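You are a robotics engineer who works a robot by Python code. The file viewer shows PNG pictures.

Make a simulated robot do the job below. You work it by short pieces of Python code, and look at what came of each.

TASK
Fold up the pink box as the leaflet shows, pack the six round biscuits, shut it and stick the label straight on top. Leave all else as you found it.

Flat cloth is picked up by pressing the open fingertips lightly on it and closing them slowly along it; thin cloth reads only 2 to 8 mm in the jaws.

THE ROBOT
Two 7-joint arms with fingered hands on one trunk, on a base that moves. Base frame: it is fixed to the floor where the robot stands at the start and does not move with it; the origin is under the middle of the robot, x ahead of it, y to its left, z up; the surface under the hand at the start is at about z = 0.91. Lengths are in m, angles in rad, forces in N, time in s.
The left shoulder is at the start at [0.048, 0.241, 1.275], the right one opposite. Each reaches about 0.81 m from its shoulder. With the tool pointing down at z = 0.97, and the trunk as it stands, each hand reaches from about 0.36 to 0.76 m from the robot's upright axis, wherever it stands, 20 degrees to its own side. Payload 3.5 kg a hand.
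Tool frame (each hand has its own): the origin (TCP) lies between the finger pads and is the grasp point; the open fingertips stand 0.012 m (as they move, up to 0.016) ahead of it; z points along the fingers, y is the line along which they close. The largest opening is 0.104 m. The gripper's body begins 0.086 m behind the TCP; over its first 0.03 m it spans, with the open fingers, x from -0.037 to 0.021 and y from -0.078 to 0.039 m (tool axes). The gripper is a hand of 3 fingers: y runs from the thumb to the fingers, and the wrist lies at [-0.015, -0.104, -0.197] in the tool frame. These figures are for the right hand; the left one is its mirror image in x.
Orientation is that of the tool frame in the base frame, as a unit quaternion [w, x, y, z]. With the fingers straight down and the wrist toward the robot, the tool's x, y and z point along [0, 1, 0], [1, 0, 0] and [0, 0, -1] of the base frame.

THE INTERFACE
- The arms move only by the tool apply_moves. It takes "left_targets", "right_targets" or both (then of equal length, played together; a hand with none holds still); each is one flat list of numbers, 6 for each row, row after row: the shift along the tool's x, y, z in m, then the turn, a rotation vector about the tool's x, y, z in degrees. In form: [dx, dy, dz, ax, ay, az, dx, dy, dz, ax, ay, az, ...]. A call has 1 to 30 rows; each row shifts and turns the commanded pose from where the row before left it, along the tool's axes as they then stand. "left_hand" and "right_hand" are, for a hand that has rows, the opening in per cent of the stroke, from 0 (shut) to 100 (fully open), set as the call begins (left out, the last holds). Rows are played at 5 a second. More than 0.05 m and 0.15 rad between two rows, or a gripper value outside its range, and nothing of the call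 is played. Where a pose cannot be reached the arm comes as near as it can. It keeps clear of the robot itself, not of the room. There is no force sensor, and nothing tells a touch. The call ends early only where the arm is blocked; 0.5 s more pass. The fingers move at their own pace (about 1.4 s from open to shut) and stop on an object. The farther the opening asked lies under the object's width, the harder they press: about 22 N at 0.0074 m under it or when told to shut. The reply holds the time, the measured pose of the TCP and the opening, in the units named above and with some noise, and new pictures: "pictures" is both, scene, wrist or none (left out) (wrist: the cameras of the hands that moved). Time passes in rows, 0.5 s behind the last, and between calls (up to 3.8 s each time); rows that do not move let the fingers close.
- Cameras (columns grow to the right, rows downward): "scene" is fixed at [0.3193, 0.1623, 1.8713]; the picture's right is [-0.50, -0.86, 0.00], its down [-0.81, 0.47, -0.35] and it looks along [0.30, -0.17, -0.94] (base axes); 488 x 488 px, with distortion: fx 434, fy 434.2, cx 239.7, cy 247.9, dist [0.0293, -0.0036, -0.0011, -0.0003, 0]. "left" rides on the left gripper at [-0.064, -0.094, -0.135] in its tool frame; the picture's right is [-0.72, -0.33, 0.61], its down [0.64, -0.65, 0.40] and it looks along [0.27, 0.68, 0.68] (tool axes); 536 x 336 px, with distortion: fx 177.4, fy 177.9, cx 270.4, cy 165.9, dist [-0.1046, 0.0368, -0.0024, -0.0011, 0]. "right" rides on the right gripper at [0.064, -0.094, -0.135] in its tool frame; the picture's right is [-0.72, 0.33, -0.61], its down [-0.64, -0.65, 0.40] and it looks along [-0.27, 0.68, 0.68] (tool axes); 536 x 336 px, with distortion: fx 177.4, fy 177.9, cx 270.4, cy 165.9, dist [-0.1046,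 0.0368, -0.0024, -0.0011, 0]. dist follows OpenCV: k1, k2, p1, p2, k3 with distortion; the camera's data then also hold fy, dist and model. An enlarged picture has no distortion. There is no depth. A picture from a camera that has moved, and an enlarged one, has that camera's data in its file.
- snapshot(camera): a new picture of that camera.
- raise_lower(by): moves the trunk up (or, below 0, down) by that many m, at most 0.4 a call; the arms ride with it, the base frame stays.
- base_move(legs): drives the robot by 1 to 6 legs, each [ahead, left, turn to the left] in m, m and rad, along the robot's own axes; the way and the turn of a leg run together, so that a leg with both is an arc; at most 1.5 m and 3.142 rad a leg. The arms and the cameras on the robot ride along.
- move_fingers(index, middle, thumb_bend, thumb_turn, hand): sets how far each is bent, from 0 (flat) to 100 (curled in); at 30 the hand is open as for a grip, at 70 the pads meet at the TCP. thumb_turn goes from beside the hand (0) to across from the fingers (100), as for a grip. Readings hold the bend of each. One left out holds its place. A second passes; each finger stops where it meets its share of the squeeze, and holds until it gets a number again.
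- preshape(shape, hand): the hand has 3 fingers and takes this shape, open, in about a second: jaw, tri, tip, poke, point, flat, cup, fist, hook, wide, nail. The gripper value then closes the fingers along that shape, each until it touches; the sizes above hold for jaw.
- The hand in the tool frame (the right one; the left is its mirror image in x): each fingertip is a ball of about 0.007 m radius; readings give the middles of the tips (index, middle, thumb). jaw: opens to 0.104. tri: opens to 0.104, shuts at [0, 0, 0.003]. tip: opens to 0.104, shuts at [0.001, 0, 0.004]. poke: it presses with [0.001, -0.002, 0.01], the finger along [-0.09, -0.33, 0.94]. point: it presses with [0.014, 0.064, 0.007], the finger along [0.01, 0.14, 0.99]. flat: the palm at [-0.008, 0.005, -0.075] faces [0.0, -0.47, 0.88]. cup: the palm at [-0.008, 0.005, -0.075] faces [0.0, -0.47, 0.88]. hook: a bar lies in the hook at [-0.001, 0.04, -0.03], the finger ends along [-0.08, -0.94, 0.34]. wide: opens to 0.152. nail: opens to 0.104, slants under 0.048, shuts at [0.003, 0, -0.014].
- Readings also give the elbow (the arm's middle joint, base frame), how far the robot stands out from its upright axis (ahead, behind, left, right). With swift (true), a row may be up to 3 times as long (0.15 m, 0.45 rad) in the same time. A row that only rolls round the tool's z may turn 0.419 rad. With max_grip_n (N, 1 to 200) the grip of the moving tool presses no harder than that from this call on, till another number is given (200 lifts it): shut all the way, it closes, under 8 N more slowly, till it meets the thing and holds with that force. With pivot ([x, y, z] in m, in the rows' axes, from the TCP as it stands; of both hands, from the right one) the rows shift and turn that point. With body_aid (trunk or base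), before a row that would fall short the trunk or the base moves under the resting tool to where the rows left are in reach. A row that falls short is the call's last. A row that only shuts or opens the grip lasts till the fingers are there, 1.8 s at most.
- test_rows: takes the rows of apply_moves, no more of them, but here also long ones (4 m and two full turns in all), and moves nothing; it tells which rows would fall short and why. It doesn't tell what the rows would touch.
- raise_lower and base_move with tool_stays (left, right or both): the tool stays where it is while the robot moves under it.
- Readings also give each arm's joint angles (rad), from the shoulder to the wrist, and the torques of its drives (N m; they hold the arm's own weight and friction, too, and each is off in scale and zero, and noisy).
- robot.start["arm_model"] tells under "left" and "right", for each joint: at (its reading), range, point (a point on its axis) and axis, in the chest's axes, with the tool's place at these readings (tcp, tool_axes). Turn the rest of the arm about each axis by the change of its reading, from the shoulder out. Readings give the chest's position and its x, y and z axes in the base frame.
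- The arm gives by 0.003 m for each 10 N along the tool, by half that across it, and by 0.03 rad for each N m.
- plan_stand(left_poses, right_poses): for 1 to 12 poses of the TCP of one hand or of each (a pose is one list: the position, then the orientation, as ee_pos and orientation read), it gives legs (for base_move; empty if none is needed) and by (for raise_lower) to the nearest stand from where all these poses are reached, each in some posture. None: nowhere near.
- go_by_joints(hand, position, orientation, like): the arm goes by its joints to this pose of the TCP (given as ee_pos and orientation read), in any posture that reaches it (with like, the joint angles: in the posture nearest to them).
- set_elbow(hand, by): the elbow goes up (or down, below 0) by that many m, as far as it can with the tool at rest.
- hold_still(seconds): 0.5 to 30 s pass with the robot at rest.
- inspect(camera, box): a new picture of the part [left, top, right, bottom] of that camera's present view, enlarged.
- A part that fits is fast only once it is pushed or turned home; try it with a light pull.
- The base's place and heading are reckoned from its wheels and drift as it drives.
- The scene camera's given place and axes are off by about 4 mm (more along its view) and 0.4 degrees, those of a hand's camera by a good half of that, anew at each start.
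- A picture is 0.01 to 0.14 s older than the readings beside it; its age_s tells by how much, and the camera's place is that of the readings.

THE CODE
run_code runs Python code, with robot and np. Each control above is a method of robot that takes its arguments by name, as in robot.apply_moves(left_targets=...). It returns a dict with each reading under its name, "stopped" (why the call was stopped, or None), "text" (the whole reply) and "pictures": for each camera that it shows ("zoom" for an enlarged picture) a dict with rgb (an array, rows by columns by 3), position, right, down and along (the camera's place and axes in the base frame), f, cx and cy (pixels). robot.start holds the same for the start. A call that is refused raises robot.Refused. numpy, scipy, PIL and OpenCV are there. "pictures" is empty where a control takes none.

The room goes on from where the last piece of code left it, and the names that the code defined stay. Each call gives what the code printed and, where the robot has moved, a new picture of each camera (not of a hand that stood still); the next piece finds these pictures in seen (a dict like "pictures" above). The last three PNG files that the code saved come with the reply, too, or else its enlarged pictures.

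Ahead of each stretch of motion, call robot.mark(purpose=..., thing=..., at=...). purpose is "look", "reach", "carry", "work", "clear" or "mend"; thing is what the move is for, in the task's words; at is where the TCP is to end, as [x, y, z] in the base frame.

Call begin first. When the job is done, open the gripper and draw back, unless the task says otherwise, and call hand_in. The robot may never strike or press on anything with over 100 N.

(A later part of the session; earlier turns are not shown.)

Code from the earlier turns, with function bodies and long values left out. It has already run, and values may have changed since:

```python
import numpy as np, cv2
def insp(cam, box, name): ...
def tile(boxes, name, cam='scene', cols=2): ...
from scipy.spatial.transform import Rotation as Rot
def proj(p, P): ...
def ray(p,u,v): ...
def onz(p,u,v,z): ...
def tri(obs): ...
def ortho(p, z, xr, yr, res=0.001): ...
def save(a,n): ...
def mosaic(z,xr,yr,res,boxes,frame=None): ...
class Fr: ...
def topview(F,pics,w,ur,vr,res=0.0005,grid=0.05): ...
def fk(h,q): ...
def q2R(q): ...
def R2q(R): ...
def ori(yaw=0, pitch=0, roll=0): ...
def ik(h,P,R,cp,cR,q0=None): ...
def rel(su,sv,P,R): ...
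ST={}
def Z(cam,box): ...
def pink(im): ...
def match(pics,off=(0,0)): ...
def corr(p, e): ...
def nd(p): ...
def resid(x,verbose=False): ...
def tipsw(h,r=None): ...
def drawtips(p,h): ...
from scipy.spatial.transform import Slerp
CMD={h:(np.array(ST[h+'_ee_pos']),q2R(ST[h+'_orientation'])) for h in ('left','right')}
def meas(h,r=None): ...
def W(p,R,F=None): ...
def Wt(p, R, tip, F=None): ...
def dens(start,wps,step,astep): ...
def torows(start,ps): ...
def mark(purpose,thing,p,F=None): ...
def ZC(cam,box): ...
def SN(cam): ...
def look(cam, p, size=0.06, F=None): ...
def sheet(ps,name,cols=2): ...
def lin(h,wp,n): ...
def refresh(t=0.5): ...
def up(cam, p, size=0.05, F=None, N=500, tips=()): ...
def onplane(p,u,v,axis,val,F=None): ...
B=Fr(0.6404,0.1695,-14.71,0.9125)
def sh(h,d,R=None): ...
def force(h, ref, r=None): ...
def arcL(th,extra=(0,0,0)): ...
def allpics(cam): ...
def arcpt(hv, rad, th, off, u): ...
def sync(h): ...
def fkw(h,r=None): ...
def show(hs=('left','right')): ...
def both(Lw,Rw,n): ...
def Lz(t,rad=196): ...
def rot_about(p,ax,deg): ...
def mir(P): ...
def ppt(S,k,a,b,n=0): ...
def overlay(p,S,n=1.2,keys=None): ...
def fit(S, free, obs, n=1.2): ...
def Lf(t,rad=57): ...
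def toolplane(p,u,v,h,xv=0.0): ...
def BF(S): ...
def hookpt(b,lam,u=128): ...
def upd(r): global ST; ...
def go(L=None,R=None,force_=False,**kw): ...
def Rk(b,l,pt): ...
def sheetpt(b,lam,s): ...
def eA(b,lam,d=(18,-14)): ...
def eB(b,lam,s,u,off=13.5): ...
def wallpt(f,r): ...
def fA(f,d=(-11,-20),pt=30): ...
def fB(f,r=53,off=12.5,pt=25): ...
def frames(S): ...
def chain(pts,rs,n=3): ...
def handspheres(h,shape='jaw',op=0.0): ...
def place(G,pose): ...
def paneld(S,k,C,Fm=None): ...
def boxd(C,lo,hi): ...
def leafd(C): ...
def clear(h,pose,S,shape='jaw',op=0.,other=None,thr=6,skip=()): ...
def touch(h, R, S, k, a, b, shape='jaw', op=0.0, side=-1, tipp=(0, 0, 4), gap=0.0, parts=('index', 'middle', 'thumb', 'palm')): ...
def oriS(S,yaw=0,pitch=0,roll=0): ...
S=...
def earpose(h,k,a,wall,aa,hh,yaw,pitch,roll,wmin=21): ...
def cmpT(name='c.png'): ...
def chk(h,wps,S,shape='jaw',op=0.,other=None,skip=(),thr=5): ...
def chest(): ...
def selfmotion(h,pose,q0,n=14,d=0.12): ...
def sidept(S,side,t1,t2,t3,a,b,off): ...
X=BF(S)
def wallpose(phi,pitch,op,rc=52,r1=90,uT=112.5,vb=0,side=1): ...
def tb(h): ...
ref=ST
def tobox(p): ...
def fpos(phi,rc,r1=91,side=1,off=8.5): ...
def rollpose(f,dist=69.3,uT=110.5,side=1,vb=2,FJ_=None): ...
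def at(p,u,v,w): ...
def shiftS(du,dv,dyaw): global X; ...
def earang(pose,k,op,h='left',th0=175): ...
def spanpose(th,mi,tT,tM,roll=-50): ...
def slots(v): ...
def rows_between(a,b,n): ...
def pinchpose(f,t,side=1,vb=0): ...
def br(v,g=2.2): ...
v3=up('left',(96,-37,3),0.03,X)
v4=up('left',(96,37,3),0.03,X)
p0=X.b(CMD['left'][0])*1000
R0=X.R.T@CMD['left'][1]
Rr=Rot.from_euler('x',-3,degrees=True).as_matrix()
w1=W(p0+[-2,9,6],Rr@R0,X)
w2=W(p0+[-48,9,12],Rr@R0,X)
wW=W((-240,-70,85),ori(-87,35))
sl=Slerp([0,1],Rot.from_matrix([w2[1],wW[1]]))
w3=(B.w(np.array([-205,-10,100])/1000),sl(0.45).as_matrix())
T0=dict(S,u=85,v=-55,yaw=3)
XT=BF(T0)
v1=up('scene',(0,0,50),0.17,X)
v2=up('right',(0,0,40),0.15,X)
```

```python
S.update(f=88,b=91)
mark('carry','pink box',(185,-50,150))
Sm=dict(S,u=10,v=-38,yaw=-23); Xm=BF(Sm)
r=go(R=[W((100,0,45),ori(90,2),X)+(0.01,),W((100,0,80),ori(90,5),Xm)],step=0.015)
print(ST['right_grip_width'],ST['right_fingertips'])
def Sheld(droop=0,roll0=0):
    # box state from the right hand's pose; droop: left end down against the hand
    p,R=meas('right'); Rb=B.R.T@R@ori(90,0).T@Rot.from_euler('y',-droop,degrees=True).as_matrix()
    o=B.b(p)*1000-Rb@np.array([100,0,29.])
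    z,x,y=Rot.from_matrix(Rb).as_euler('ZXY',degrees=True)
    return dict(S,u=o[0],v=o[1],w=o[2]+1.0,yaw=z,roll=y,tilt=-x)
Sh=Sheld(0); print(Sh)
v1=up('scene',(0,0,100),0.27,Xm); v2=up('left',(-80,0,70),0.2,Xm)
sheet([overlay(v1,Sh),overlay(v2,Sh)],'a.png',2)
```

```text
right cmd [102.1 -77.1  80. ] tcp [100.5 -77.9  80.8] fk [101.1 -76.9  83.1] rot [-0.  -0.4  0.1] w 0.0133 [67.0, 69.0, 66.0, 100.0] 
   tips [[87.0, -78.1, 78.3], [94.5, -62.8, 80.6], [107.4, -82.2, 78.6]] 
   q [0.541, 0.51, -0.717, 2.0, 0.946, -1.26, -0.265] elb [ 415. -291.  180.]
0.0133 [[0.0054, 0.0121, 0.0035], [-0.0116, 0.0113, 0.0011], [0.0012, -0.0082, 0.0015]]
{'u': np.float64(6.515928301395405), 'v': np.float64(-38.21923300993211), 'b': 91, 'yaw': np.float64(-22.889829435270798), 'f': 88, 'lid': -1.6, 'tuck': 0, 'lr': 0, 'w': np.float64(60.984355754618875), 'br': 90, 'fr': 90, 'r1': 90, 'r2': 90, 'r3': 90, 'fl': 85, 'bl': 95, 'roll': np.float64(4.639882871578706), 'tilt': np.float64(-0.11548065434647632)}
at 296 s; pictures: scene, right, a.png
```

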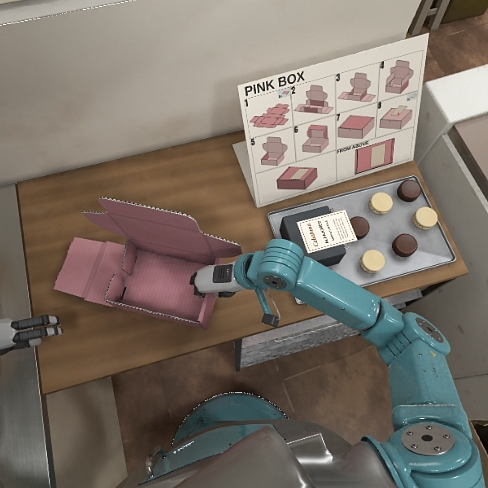

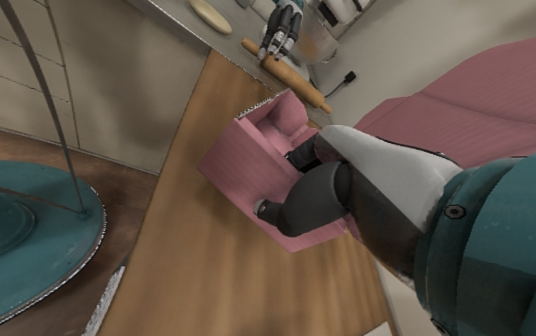

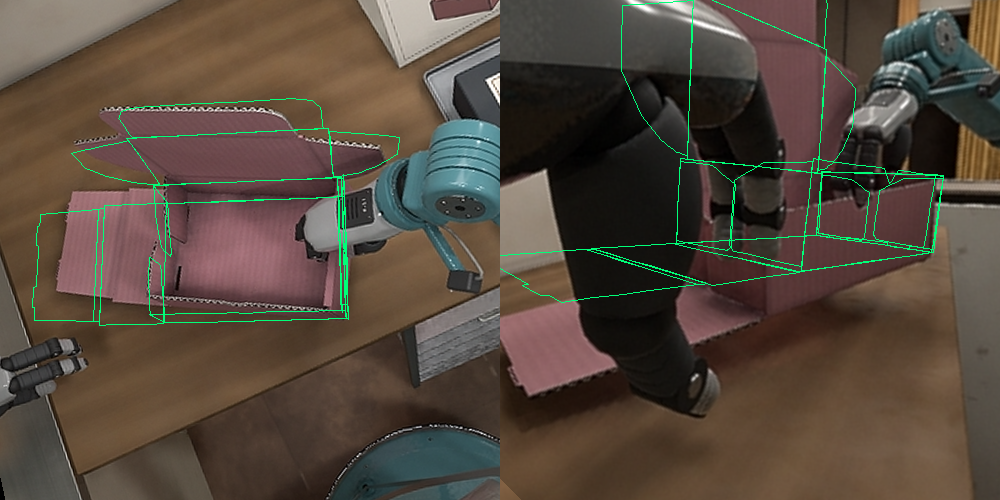

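```python
Sm2=dict(S,u=62,v=-45,yaw=-12); Xm2=BF(Sm2)
T0=dict(S,u=85,v=-55,yaw=3); XT=BF(T0)
wps=[W((100,0,122),ori(90,16),Xm2),W((100,0,148),ori(90,22),XT)]
r=go(R=wps,step=0.015,astep=0.06)
print(ST['right_grip_width'],ST['right_fingertips'])
Sh=Sheld(20); print(Sh)
v1=up('scene',(-40,0,130),0.27,XT,N=700); v2=up('left',(-120,0,120),0.2,XT,N=700)
sheet([overlay(v1,Sh),overlay(v2,Sh)],'a.png',2)
```

```text
right cmd [184.9 -49.8 148. ] tcp [184.9 -49.3 148.5] fk [186.4 -49.4 148.6] rot [ 0.1 -0.2  0.1] w 0.0133 [68.0, 69.0, 66.0, 100.0] 
   tips [[173.3, -57.5, 149.5], [174.3, -39.2, 151.8], [192.0, -50.1, 144.1]] 
   q [0.649, 0.649, -0.482, 1.653, 1.759, -1.422, -1.084] elb [ 452. -277.  221.]
0.0133 [[0.0076, 0.0115, 0.0035], [-0.0106, 0.0105, 0.0007], [0.0012, -0.0082, 0.0015]]
{'u': np.float64(84.15810633323338), 'v': np.float64(-54.708334778985744), 'b': 91, 'yaw': np.float64(3.117395752091457), 'f': 88, 'lid': -1.6, 'tuck': 0, 'lr': 0, 'w': np.float64(123.64644985532978), 'br': 90, 'fr': 90, 'r1': 90, 'r2': 90, 'r3': 90, 'fl': 85, 'bl': 95, 'roll': np.float64(1.7948985467324035), 'tilt': np.float64(-0.10633315916632709)}
at 298 s; pictures: scene, right, a.png
```

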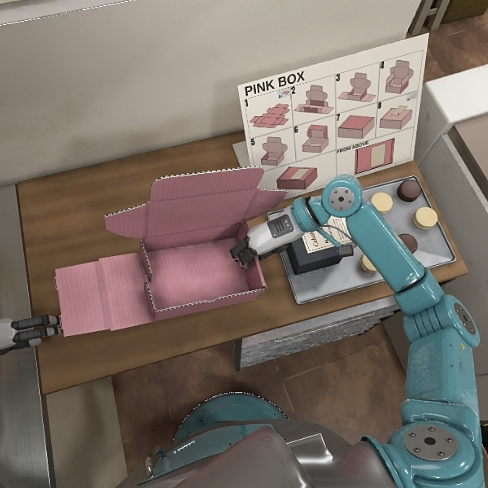

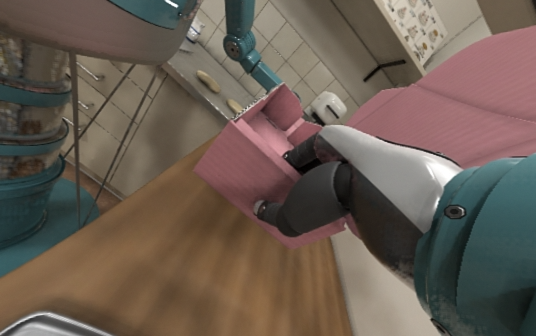

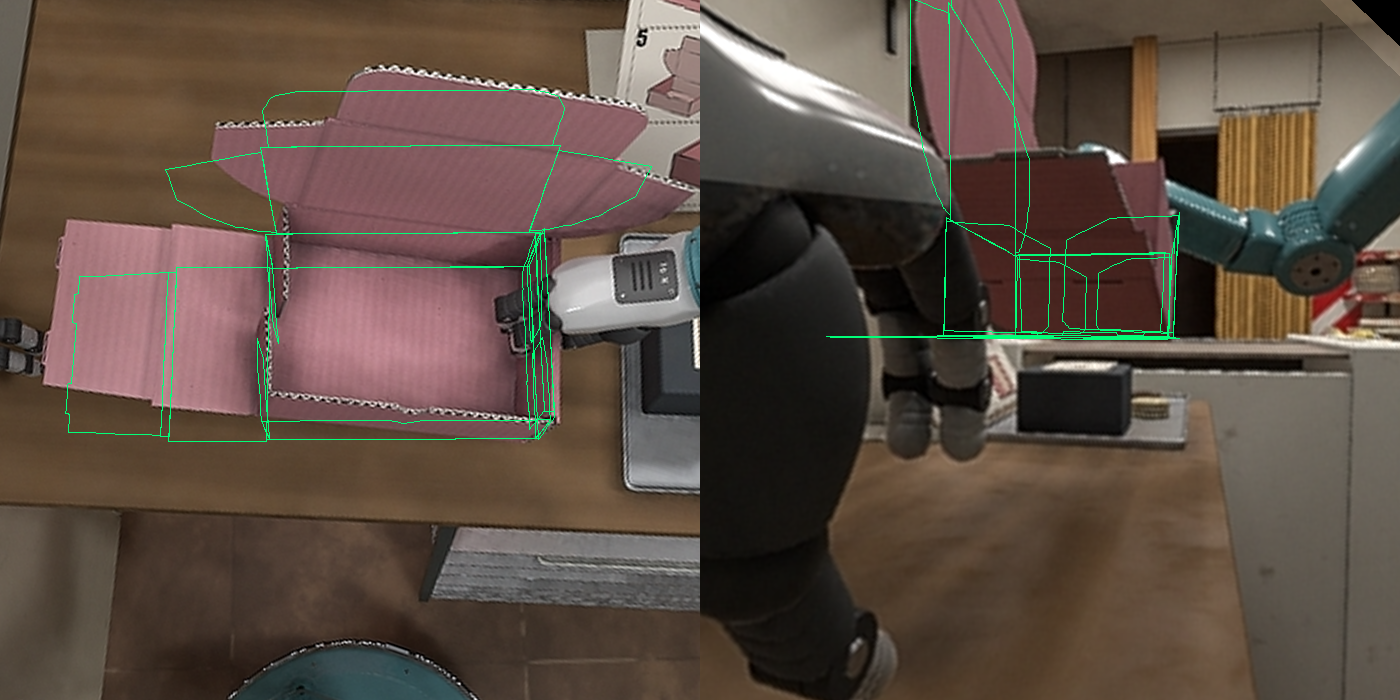

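```python
obs=[(v1,67,221,'l3',-254,63),(v1,45,384,'l3',-254,-63),(v1,173,225,'l1',-177,70.5),(v1,153,405,'l1',-177,-70.5),(v1,271,394,'f',-100.5,-142),(v1,548,420,'f',100.5,-142),(v1,330,118,'lid',-92.5,277),(v1,216,125,'ll',-156,247),(v2,408,152,'l3',-254,-63),(v2,472,213,'f',100.5,-142)]
Sf=fit(dict(Sh,l1=0),['u','v','w','yaw','roll','tilt','l1'],obs)
sheet([overlay(v1,Sf),overlay(v2,Sf)],'a.png',2)
for k,a,b in [('l3',-254,63),('l3',-254,-63),('l3',-254,0),('base',-103,0),('base',103,70),('base',103,-70),('base',100,0)]: print(k,a,b,np.round(ppt(Sf,k,a,b)))
```

```text
rms mm 5.3 {'u': 85.3, 'v': -51.7, 'b': 91, 'yaw': -0.5, 'f': 88, 'lid': -1.6, 'tuck': 0, 'lr': 0, 'w': 186.7, 'br': 90, 'fr': 90, 'r1': 90, 'r2': 90, 'r3': 90, 'fl': 85, 'bl': 95, 'roll': 12.3, 'tilt': -5.6, 'l1': -12.9}
l3 -254 63 [-165.   12.  205.]
l3 -254 -63 [-167. -114.  193.]
l3 -254 0 [-166.  -51.  199.]
base -103 0 [-15. -53. 201.]
base 103 70 [187.  20. 164.]
base 103 -70 [ 185. -120.  150.]
base 100 0 [183. -50. 158.]
at 298 s; pictures: a.png
```

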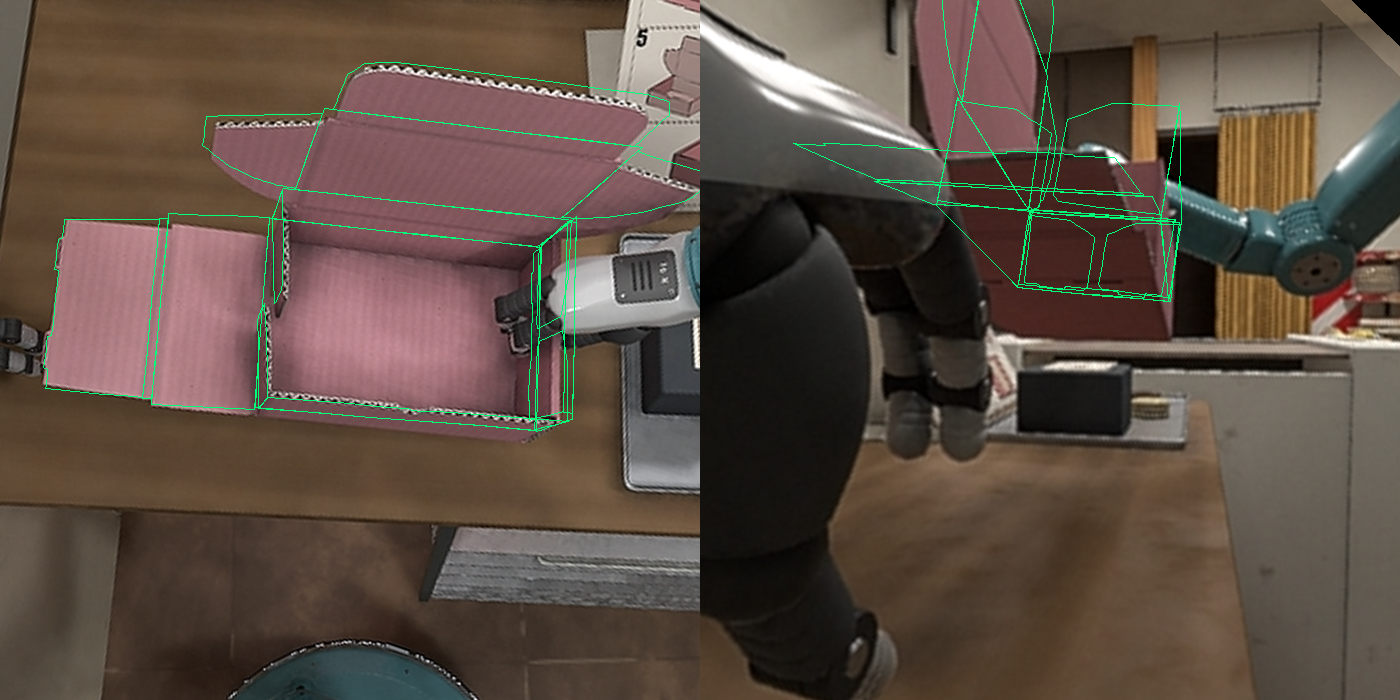

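```python
obs=obs[:-1]+[(v2,470,338,'base',103,-70),(v2,463,160,'f',-100.5,-142)]
Sf=fit(dict(Sh,l1=0),['u','v','w','yaw','roll','tilt','l1'],obs)
sheet([overlay(v1,Sf),overlay(v2,Sf)],'a.png',2)
for k,a,b in [('l3',-254,63),('l3',-254,-63),('l3',-254,0),('base',-103,0),('base',103,70),('base',103,-70),('base',100,0)]: print(k,a,b,np.round(ppt(Sf,k,a,b)))
```

```text
rms mm 1.67 {'u': 80.6, 'v': -49.4, 'b': 91, 'yaw': -0.4, 'f': 88, 'lid': -1.6, 'tuck': 0, 'lr': 0, 'w': 141.5, 'br': 90, 'fr': 90, 'r1': 90, 'r2': 90, 'r3': 90, 'fl': 85, 'bl': 95, 'roll': 12.7, 'tilt': -0.9, 'l1': 0.2}
l3 -254 63 [-167.   14.  197.]
l3 -254 -63 [-168. -112.  195.]
l3 -254 0 [-167.  -49.  196.]
base -103 0 [-20. -49. 162.]
base 103 70 [182.  20. 118.]
base 103 -70 [ 181. -120.  116.]
base 100 0 [178. -50. 117.]
at 298 s; pictures: a.png
```

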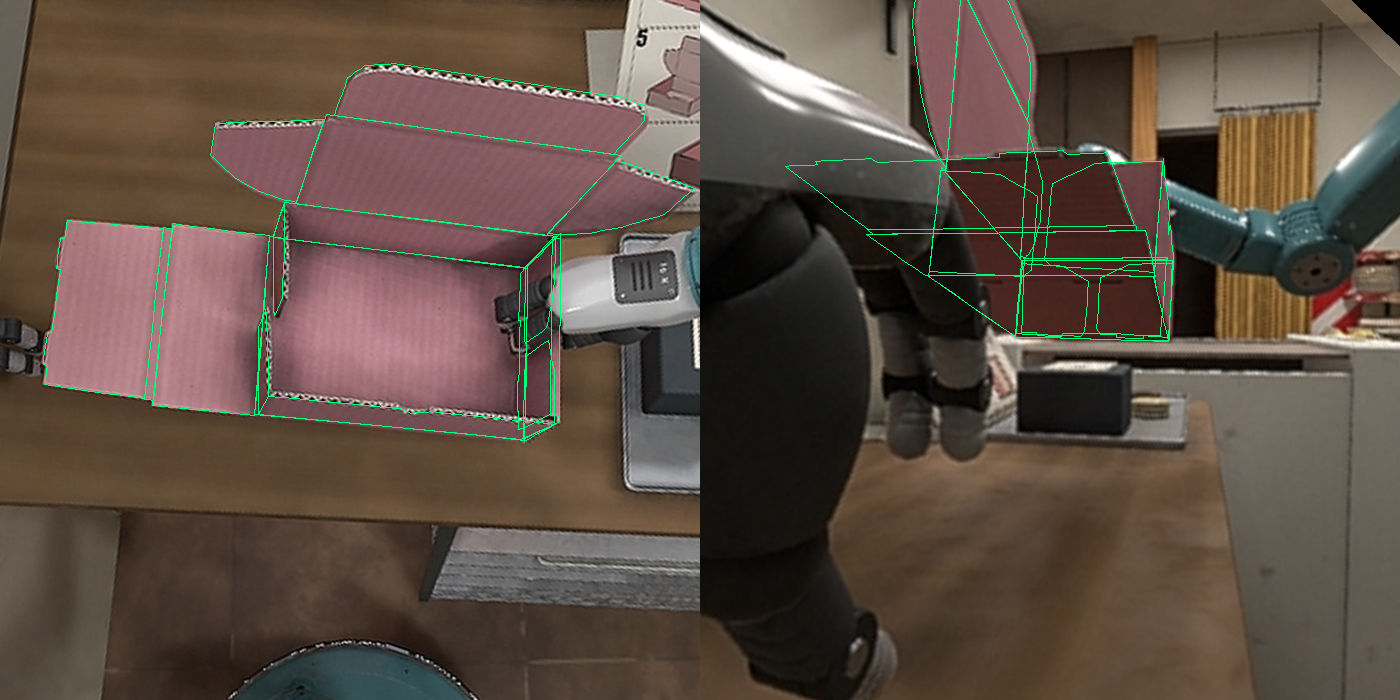

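```python
XH=XT  # frame of the right hand's grip
S.update(u=83,v=-50,yaw=-0.4,w=0.5); X=BF(S)
KN=np.array([2,44,-44.])
Lw=[Wt((-226,0,138),ori(-90,45),KN,X),Wt((-230,0,132),ori(-90,45),KN,X),Wt((-228,0,125),ori(-90,45),KN,X),Wt((-207,0,117),ori(-90,45),KN,X),Wt((-184,0,110),ori(-90,44),KN,X)]
Rw=[W((100,0,146),ori(90,19),XH),W((100,0,132),ori(90,11),XH),W((100,0,100),ori(90,2),XH),W((100,0,60),ori(90,-6),XH),W((100,0,30),ori(90,-9),XH)]
ns=[6,3,4,4,4]
def chain_rows(start,wps,ns):
    out=[]; a=start
    for b,n in zip(wps,ns): out+=rows_between(a,b,n); a=b
    return out
Lr=chain_rows(CMD['left'],Lw,ns); Rr=chain_rows(CMD['right'],Rw,ns)
for w_ in Lw: print(np.round(B.b(w_[0])*1000),np.round(B.b(w_[0]+w_[1]@np.array([15,-104,-197])/1000)*1000),np.round(B.b(w_[0]+w_[1]@np.array([0,-34,3])/1000)*1000))
mark('work','pink box: left side wall up',B.b(Lw[-1][0])*1000)
refR=ST; refL=ST
r=go(L=Lr[:13],R=Rr[:13])
v1=up('scene',(-60,0,90),0.25,X,N=600); v2=up('left',(-120,0,90),0.2,X,N=600)
Sh=dict(S,w=70,l1=27,l2=4,l3=4)
sheet([overlay(v1,Sh),overlay(v2,Sh)],'a.png',2)
```

```text
[-143.  -50.   76.] [-356.  -34.  142.] [-165.  -50.   50.]
[-147.  -50.   70.] [-360.  -34.  136.] [-169.  -50.   44.]
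[-145.  -50.   63.] [-358.  -34.  129.] [-167.  -50.   37.]
[-124.  -51.   55.] [-337.  -34.  121.] [-146.  -50.   29.]
[-102.  -51.   48.] [-314.  -34.  117.] [-124.  -51.   22.]
left cmd [-145.   -50.4   62.8] tcp [-143.1  -53.2   62. ] fk [-144.1  -50.8   63.4] rot [-0.1 -0.3  0. ] w 0.0536 [49.0, 49.0, 50.0, 100.0] 
   tips [[-117.5, -59.4, 82.9], [-115.2, -42.7, 82.7], [-165.4, -52.7, 36.1]] 
   q [0.422, 0.489, -0.188, 1.168, 1.955, -1.592, -1.646] elb [-336. -308.  171.]
right cmd [184.9 -49.8 100. ] tcp [183.6 -51.8 101.1] fk [184.8 -50.7 102.2] rot [ 0.1 -0.   0.1] w 0.0119 [70.0, 71.0, 66.0, 100.0] 
   tips [[174.9, -57.7, 98.4], [174.6, -40.8, 101.6], [194.3, -51.4, 98.8]] 
   q [0.744, 0.623, -0.686, 1.712, 1.45, -1.456, -0.913] elb [ 442. -258.  230.]
at 301 s; pictures: scene, right, left, a.png
```

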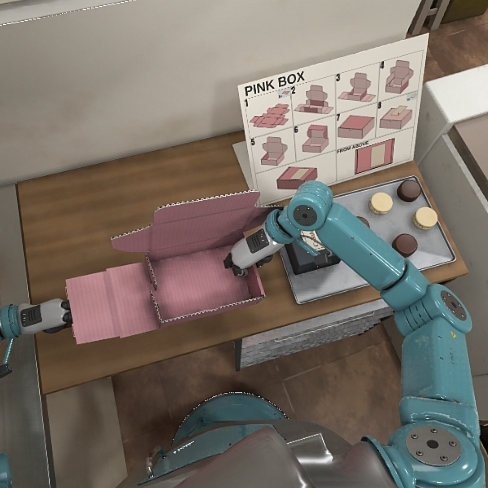

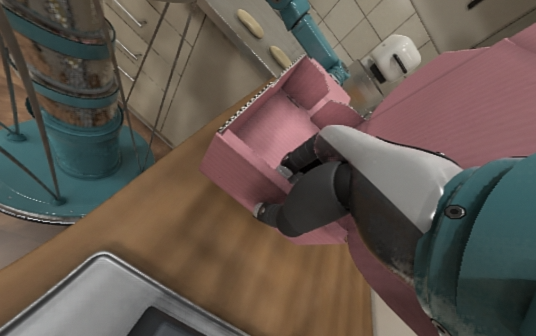

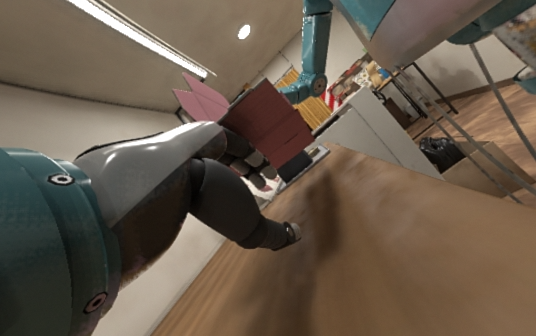

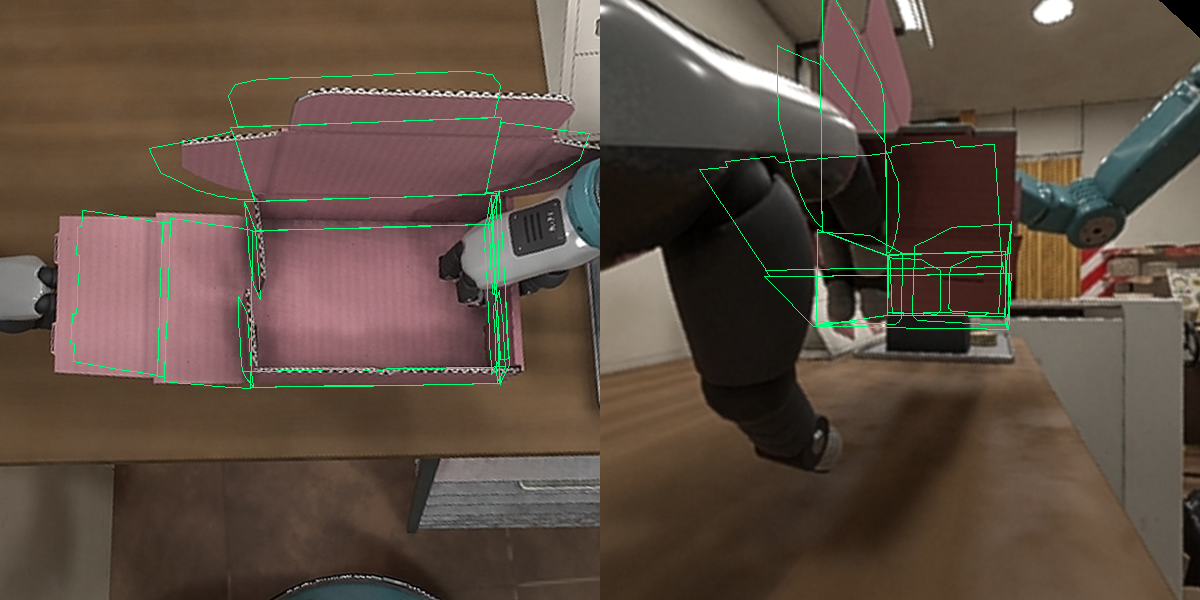

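```python
Rw2=[W((100,0,66),ori(90,-10),XH),W((100,0,31),ori(90,-15),XH)]
Rr=chain_rows(CMD['right'],Rw2,[5,5]); Lr=chain_rows(CMD['left'],Lw[3:],[5,5])
r=go(L=Lr,R=Rr)
print(force('right',refR),force('left',refL))
v1=up('scene',(-40,0,60),0.22,X,N=600); v2=up('left',(-100,0,60),0.17,X,N=600); v3=up('right',(20,0,40),0.17,X,N=600)
Sh=dict(S,l1=55,l2=7,l3=7)
sheet([v1,v2,v3,overlay(v1,Sh),overlay(v2,Sh),overlay(v3,Sh)],'a.png',3)
```

```text
left cmd [-102.1  -50.7   47.8] tcp [-101.6  -50.8   47.3] fk [-100.7  -50.8   49.1] rot [ 0.1 -0.3  0.1] w 0.0534 [49.0, 50.0, 50.0, 100.0] 
   tips [[-75.7, -57.0, 67.8], [-73.4, -40.3, 67.6], [-124.5, -50.0, 20.6]] 
   q [0.405, 0.419, -0.229, 1.211, 1.89, -1.508, -1.632] elb [-320. -310.  162.]
right cmd [184.9 -49.8  31. ] tcp [184.  -49.8  31.7] fk [184.7 -50.5  32.5] rot [-0.1  0.2  0. ] w 0.0103 [70.0, 71.0, 66.0, 100.0] 
   tips [[177.7, -55.5, 26.4], [175.5, -40.5, 29.0], [196.0, -49.4, 32.7]] 
   q [0.778, 0.529, -0.89, 1.634, 1.157, -1.475, -0.827] elb [ 414. -241.  221.]
[-0.   0.2  1.8] [-7.6  0.  -0.1]
at 304 s; pictures: scene, right, left, a.png
```

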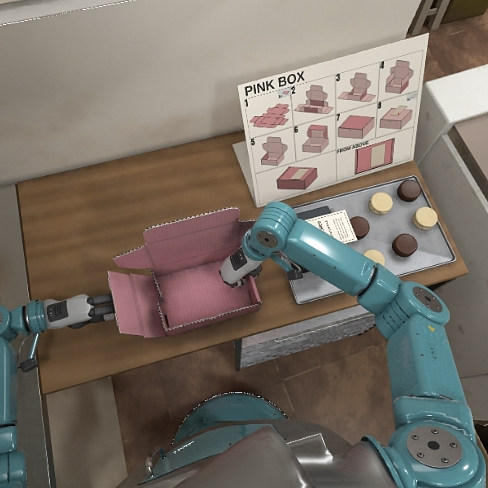

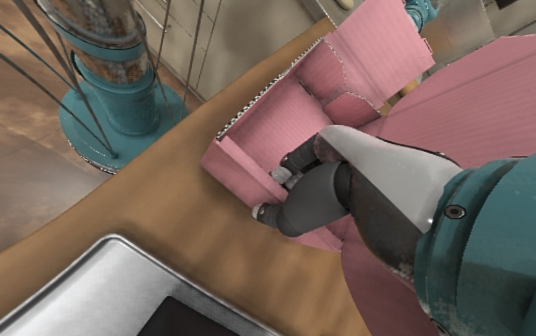

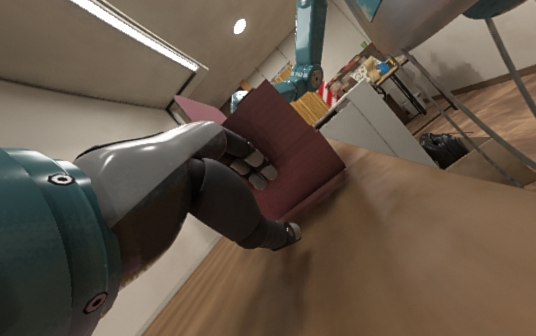

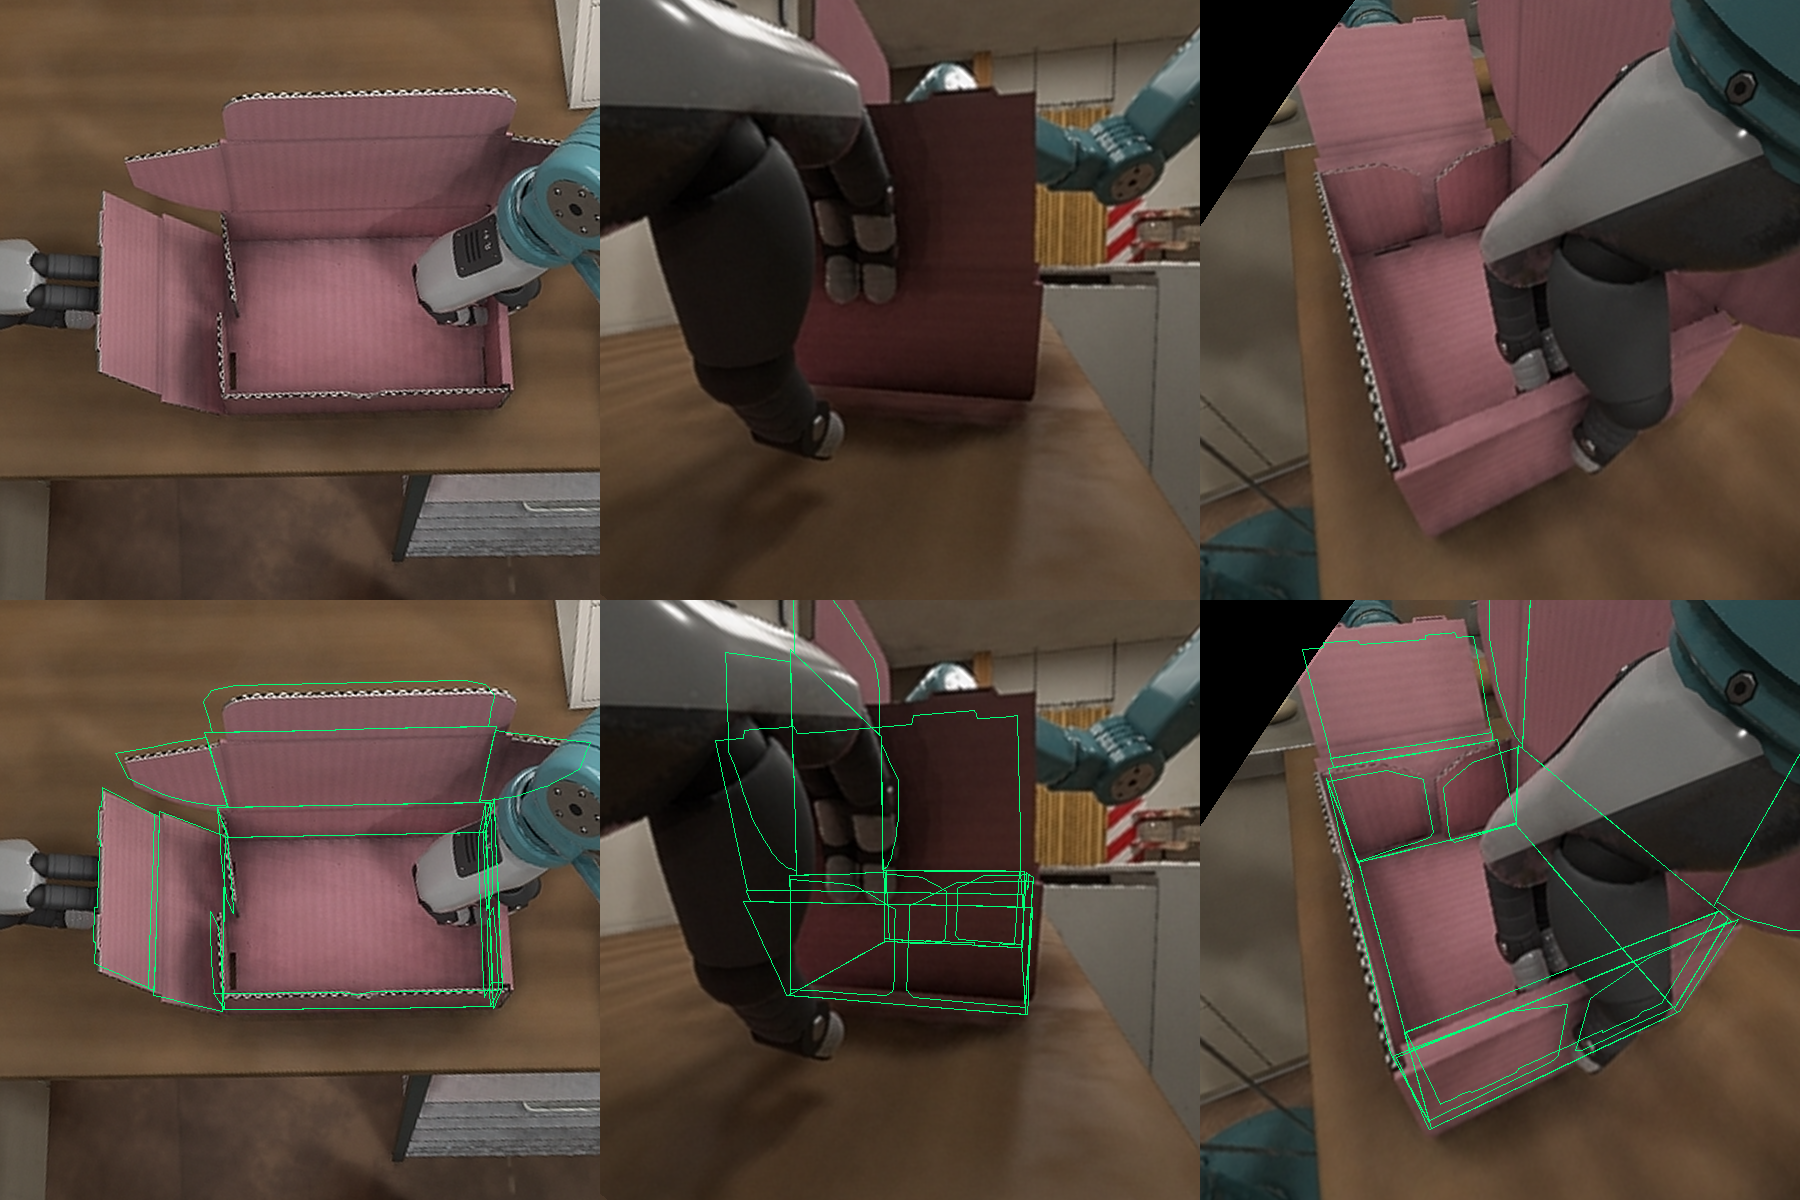

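```python
v1=up('scene',(-60,20,90),0.16,X,N=1000)
Sh=dict(S,u=86,w=7,roll=3,l1=52,l2=5,l3=5,b=92)
save(v1['rgb'],'a.png'); save(overlay(v1,Sh),'b.png')
v2=up('right',(-110,60,100),0.09,X,N=600); v3=up('left',(-130,60,120),0.09,X,N=600)
sheet([v2,v3,overlay(v2,Sh),overlay(v3,Sh)],'c.png',2)
```

```text
at 304 s; pictures: a.png, b.png, c.png
```

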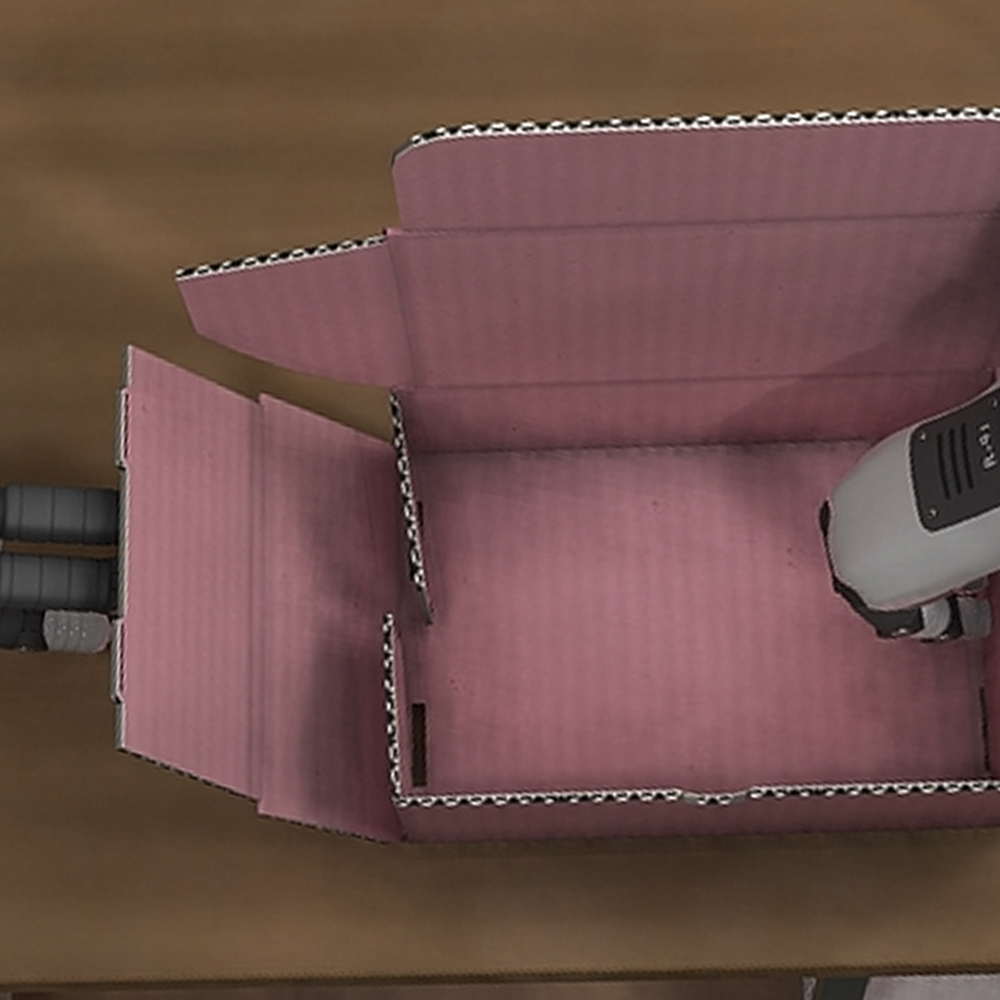

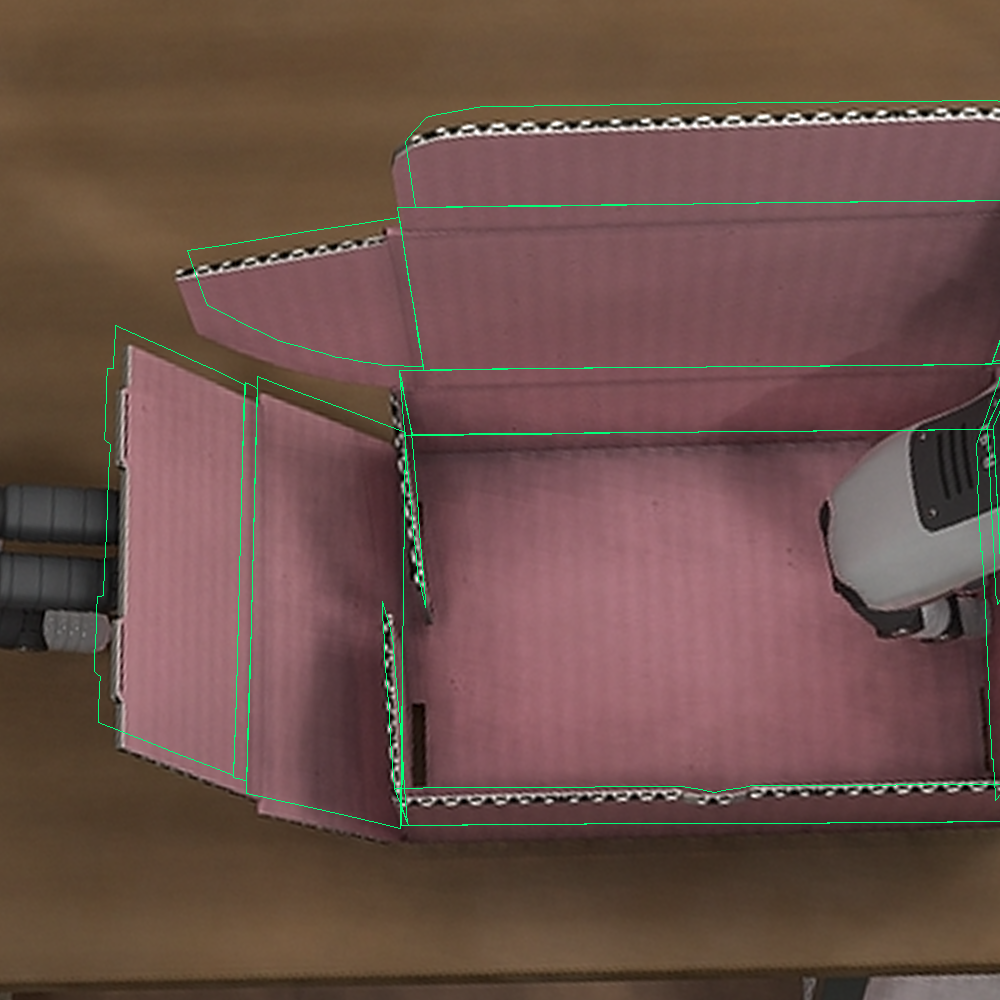

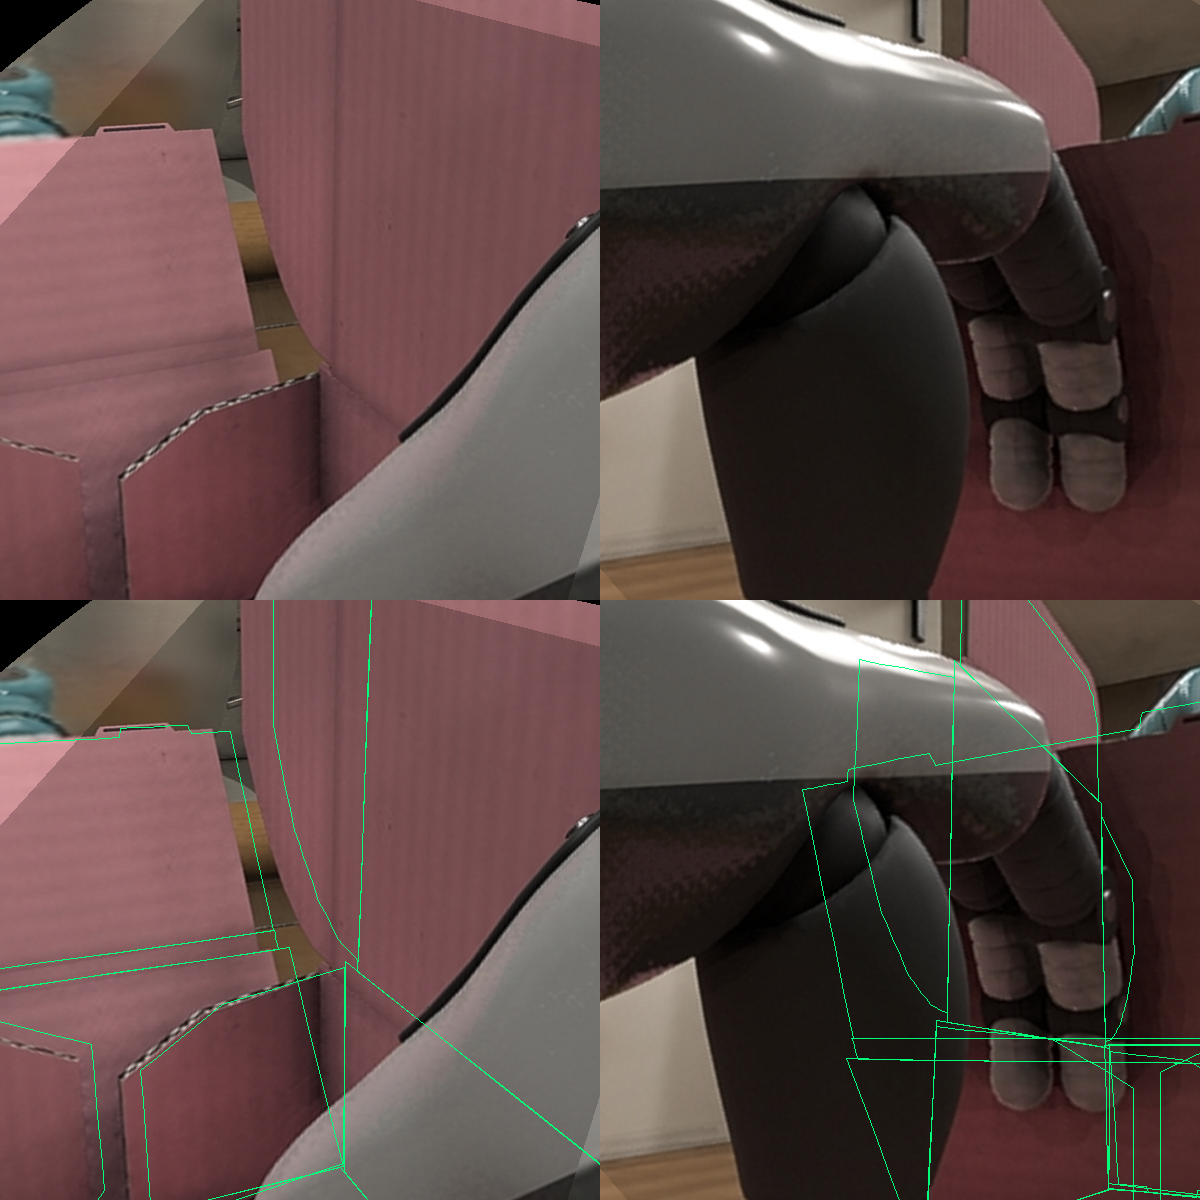

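```python
obs=[(v1,131,346,'l3',-254,63),(v1,124,748,'l3',-254,-63),(v1,262,394,'l1',-177,70.5),(v1,260,811,'l1',-177,-70.5),(v1,412,453,'base',-100.5,69.5),(v1,400,797,'f',-100.5,-142),(v1,398,389,'b',-100.5,142),(v1,388,237,'lid',-92.5,270),(v1,178,280,'ll',-156,247),(v1,197,333,'ll',-156,202),(v1,419,704,'base',-97,-22),(v1,419,786,'base',-97,-51),(v1,990,772,'base',94.5,-51),
(v2,212,129,'l3',-254,63),(v2,272,350,'l1',-177,70.5),(v2,321,372,'b',-100.5,142),(v2,243,130,'ll',-156,202),(v2,321,505,'b',-100.5,100)]
Sf=fit(Sh,['u','v','w','yaw','roll','tilt','l1','l3','b','lid','f'],obs[:-1],n=1.3)
for h in (85,110,130,150):
    print(h,'flap v',np.round(np.linalg.inv(frames(Sf)['base'])@np.r_[ppt(Sf,'lid',-92.5,69.5+h,1.3),1],1)[:3])
```

```text
rms mm 0.7 {'u': 86.0, 'v': -53.2, 'b': 92.8, 'yaw': 0.7, 'f': 90.7, 'lid': -3.0, 'tuck': 0, 'lr': 0, 'w': 6.4, 'br': 90, 'fr': 90, 'r1': 90, 'r2': 90, 'r3': 90, 'fl': 85, 'bl': 95, 'roll': 2.5, 'l1': 55.3, 'l2': 5, 'l3': 5.3, 'tilt': -0.5}
85 flap v [-92.5  66.   86.2]
110 flap v [-92.5  66.1 111.2]
130 flap v [-92.5  66.2 131.2]
150 flap v [-92.5  66.2 151.2]
at 304 s; pictures: none, as the robot has not moved
```

```python
S.update(u=86,v=-53.2,yaw=0.7,w=0.5,b=92.5,f=90.5,lid=-3); X=BF(S)
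FL=np.array([3,34,4.3]); TL=np.array([0.4,-34,3.0])
print(tb('left'))
Lw=[Wt((-142,2,92),ori(-90,40),FL,X),Wt((-122,2,112),ori(-90,36),FL,X),Wt((-108,2,120),ori(-90,36),FL,X)]
Lr=chain_rows(CMD['left'],Lw,[4,4,3]); Rr=chain_rows(CMD['right'],[W((100,0,29.5),ori(90,-17),XH)],[11])
mark('work','pink box: left side wall up',B.b(Lw[-1][0])*1000)
r=go(L=Lr,R=Rr)
print(tb('left'),force('right',refR),force('left',refL))
v1=up('scene',(-60,20,80),0.16,X,N=600); v2=up('right',(-100,20,70),0.12,X,N=600); v3=up('left',(-100,0,60),0.15,X,N=600)
Sh=dict(S,l1=79,l2=10,l3=12)
sheet([v1,v2,v3,overlay(v1,Sh),overlay(v2,Sh),overlay(v3,Sh)],'a.png',3)
```

```text
[[-161.7, -1.9, 67.8], [-159.2, 14.8, 67.6], [-210.5, 5.8, 20.6]]
left cmd [-52.  -55.9 103.5] tcp [-50.7 -56.  103.3] fk [-50.8 -56.3 104.5] rot [ 0.1 -0.3  0. ] w 0.0533 [49.0, 49.0, 49.0, 100.0] 
   tips [[-22.1, -61.8, 119.9], [-20.1, -45.1, 119.4], [-77.1, -55.7, 80.1]] 
   q [0.407, 0.454, -0.325, 1.592, 1.744, -1.33, -1.262] elb [-324. -312.  164.]
right cmd [184.9 -49.8  29.5] tcp [184.7 -50.2  30.9] fk [184.1 -48.   31.7] rot [0.1 0.2 0. ] w 0.0093 [70.0, 71.0, 67.0, 100.0] 
   tips [[177.2, -57.0, 25.3], [176.6, -39.1, 29.2], [196.7, -49.8, 32.3]] 
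   q [0.791, 0.515, -0.909, 1.627, 1.127, -1.489, -0.812] elb [ 410. -240.  222.]
[[-108.2, -7.3, 119.9], [-106.0, 9.4, 119.4], [-163.1, -0.5, 80.1]] [-0.2 -0.5  2.4] [-6.6 -1.1  1.4]
at 306 s; pictures: scene, left, a.png
```

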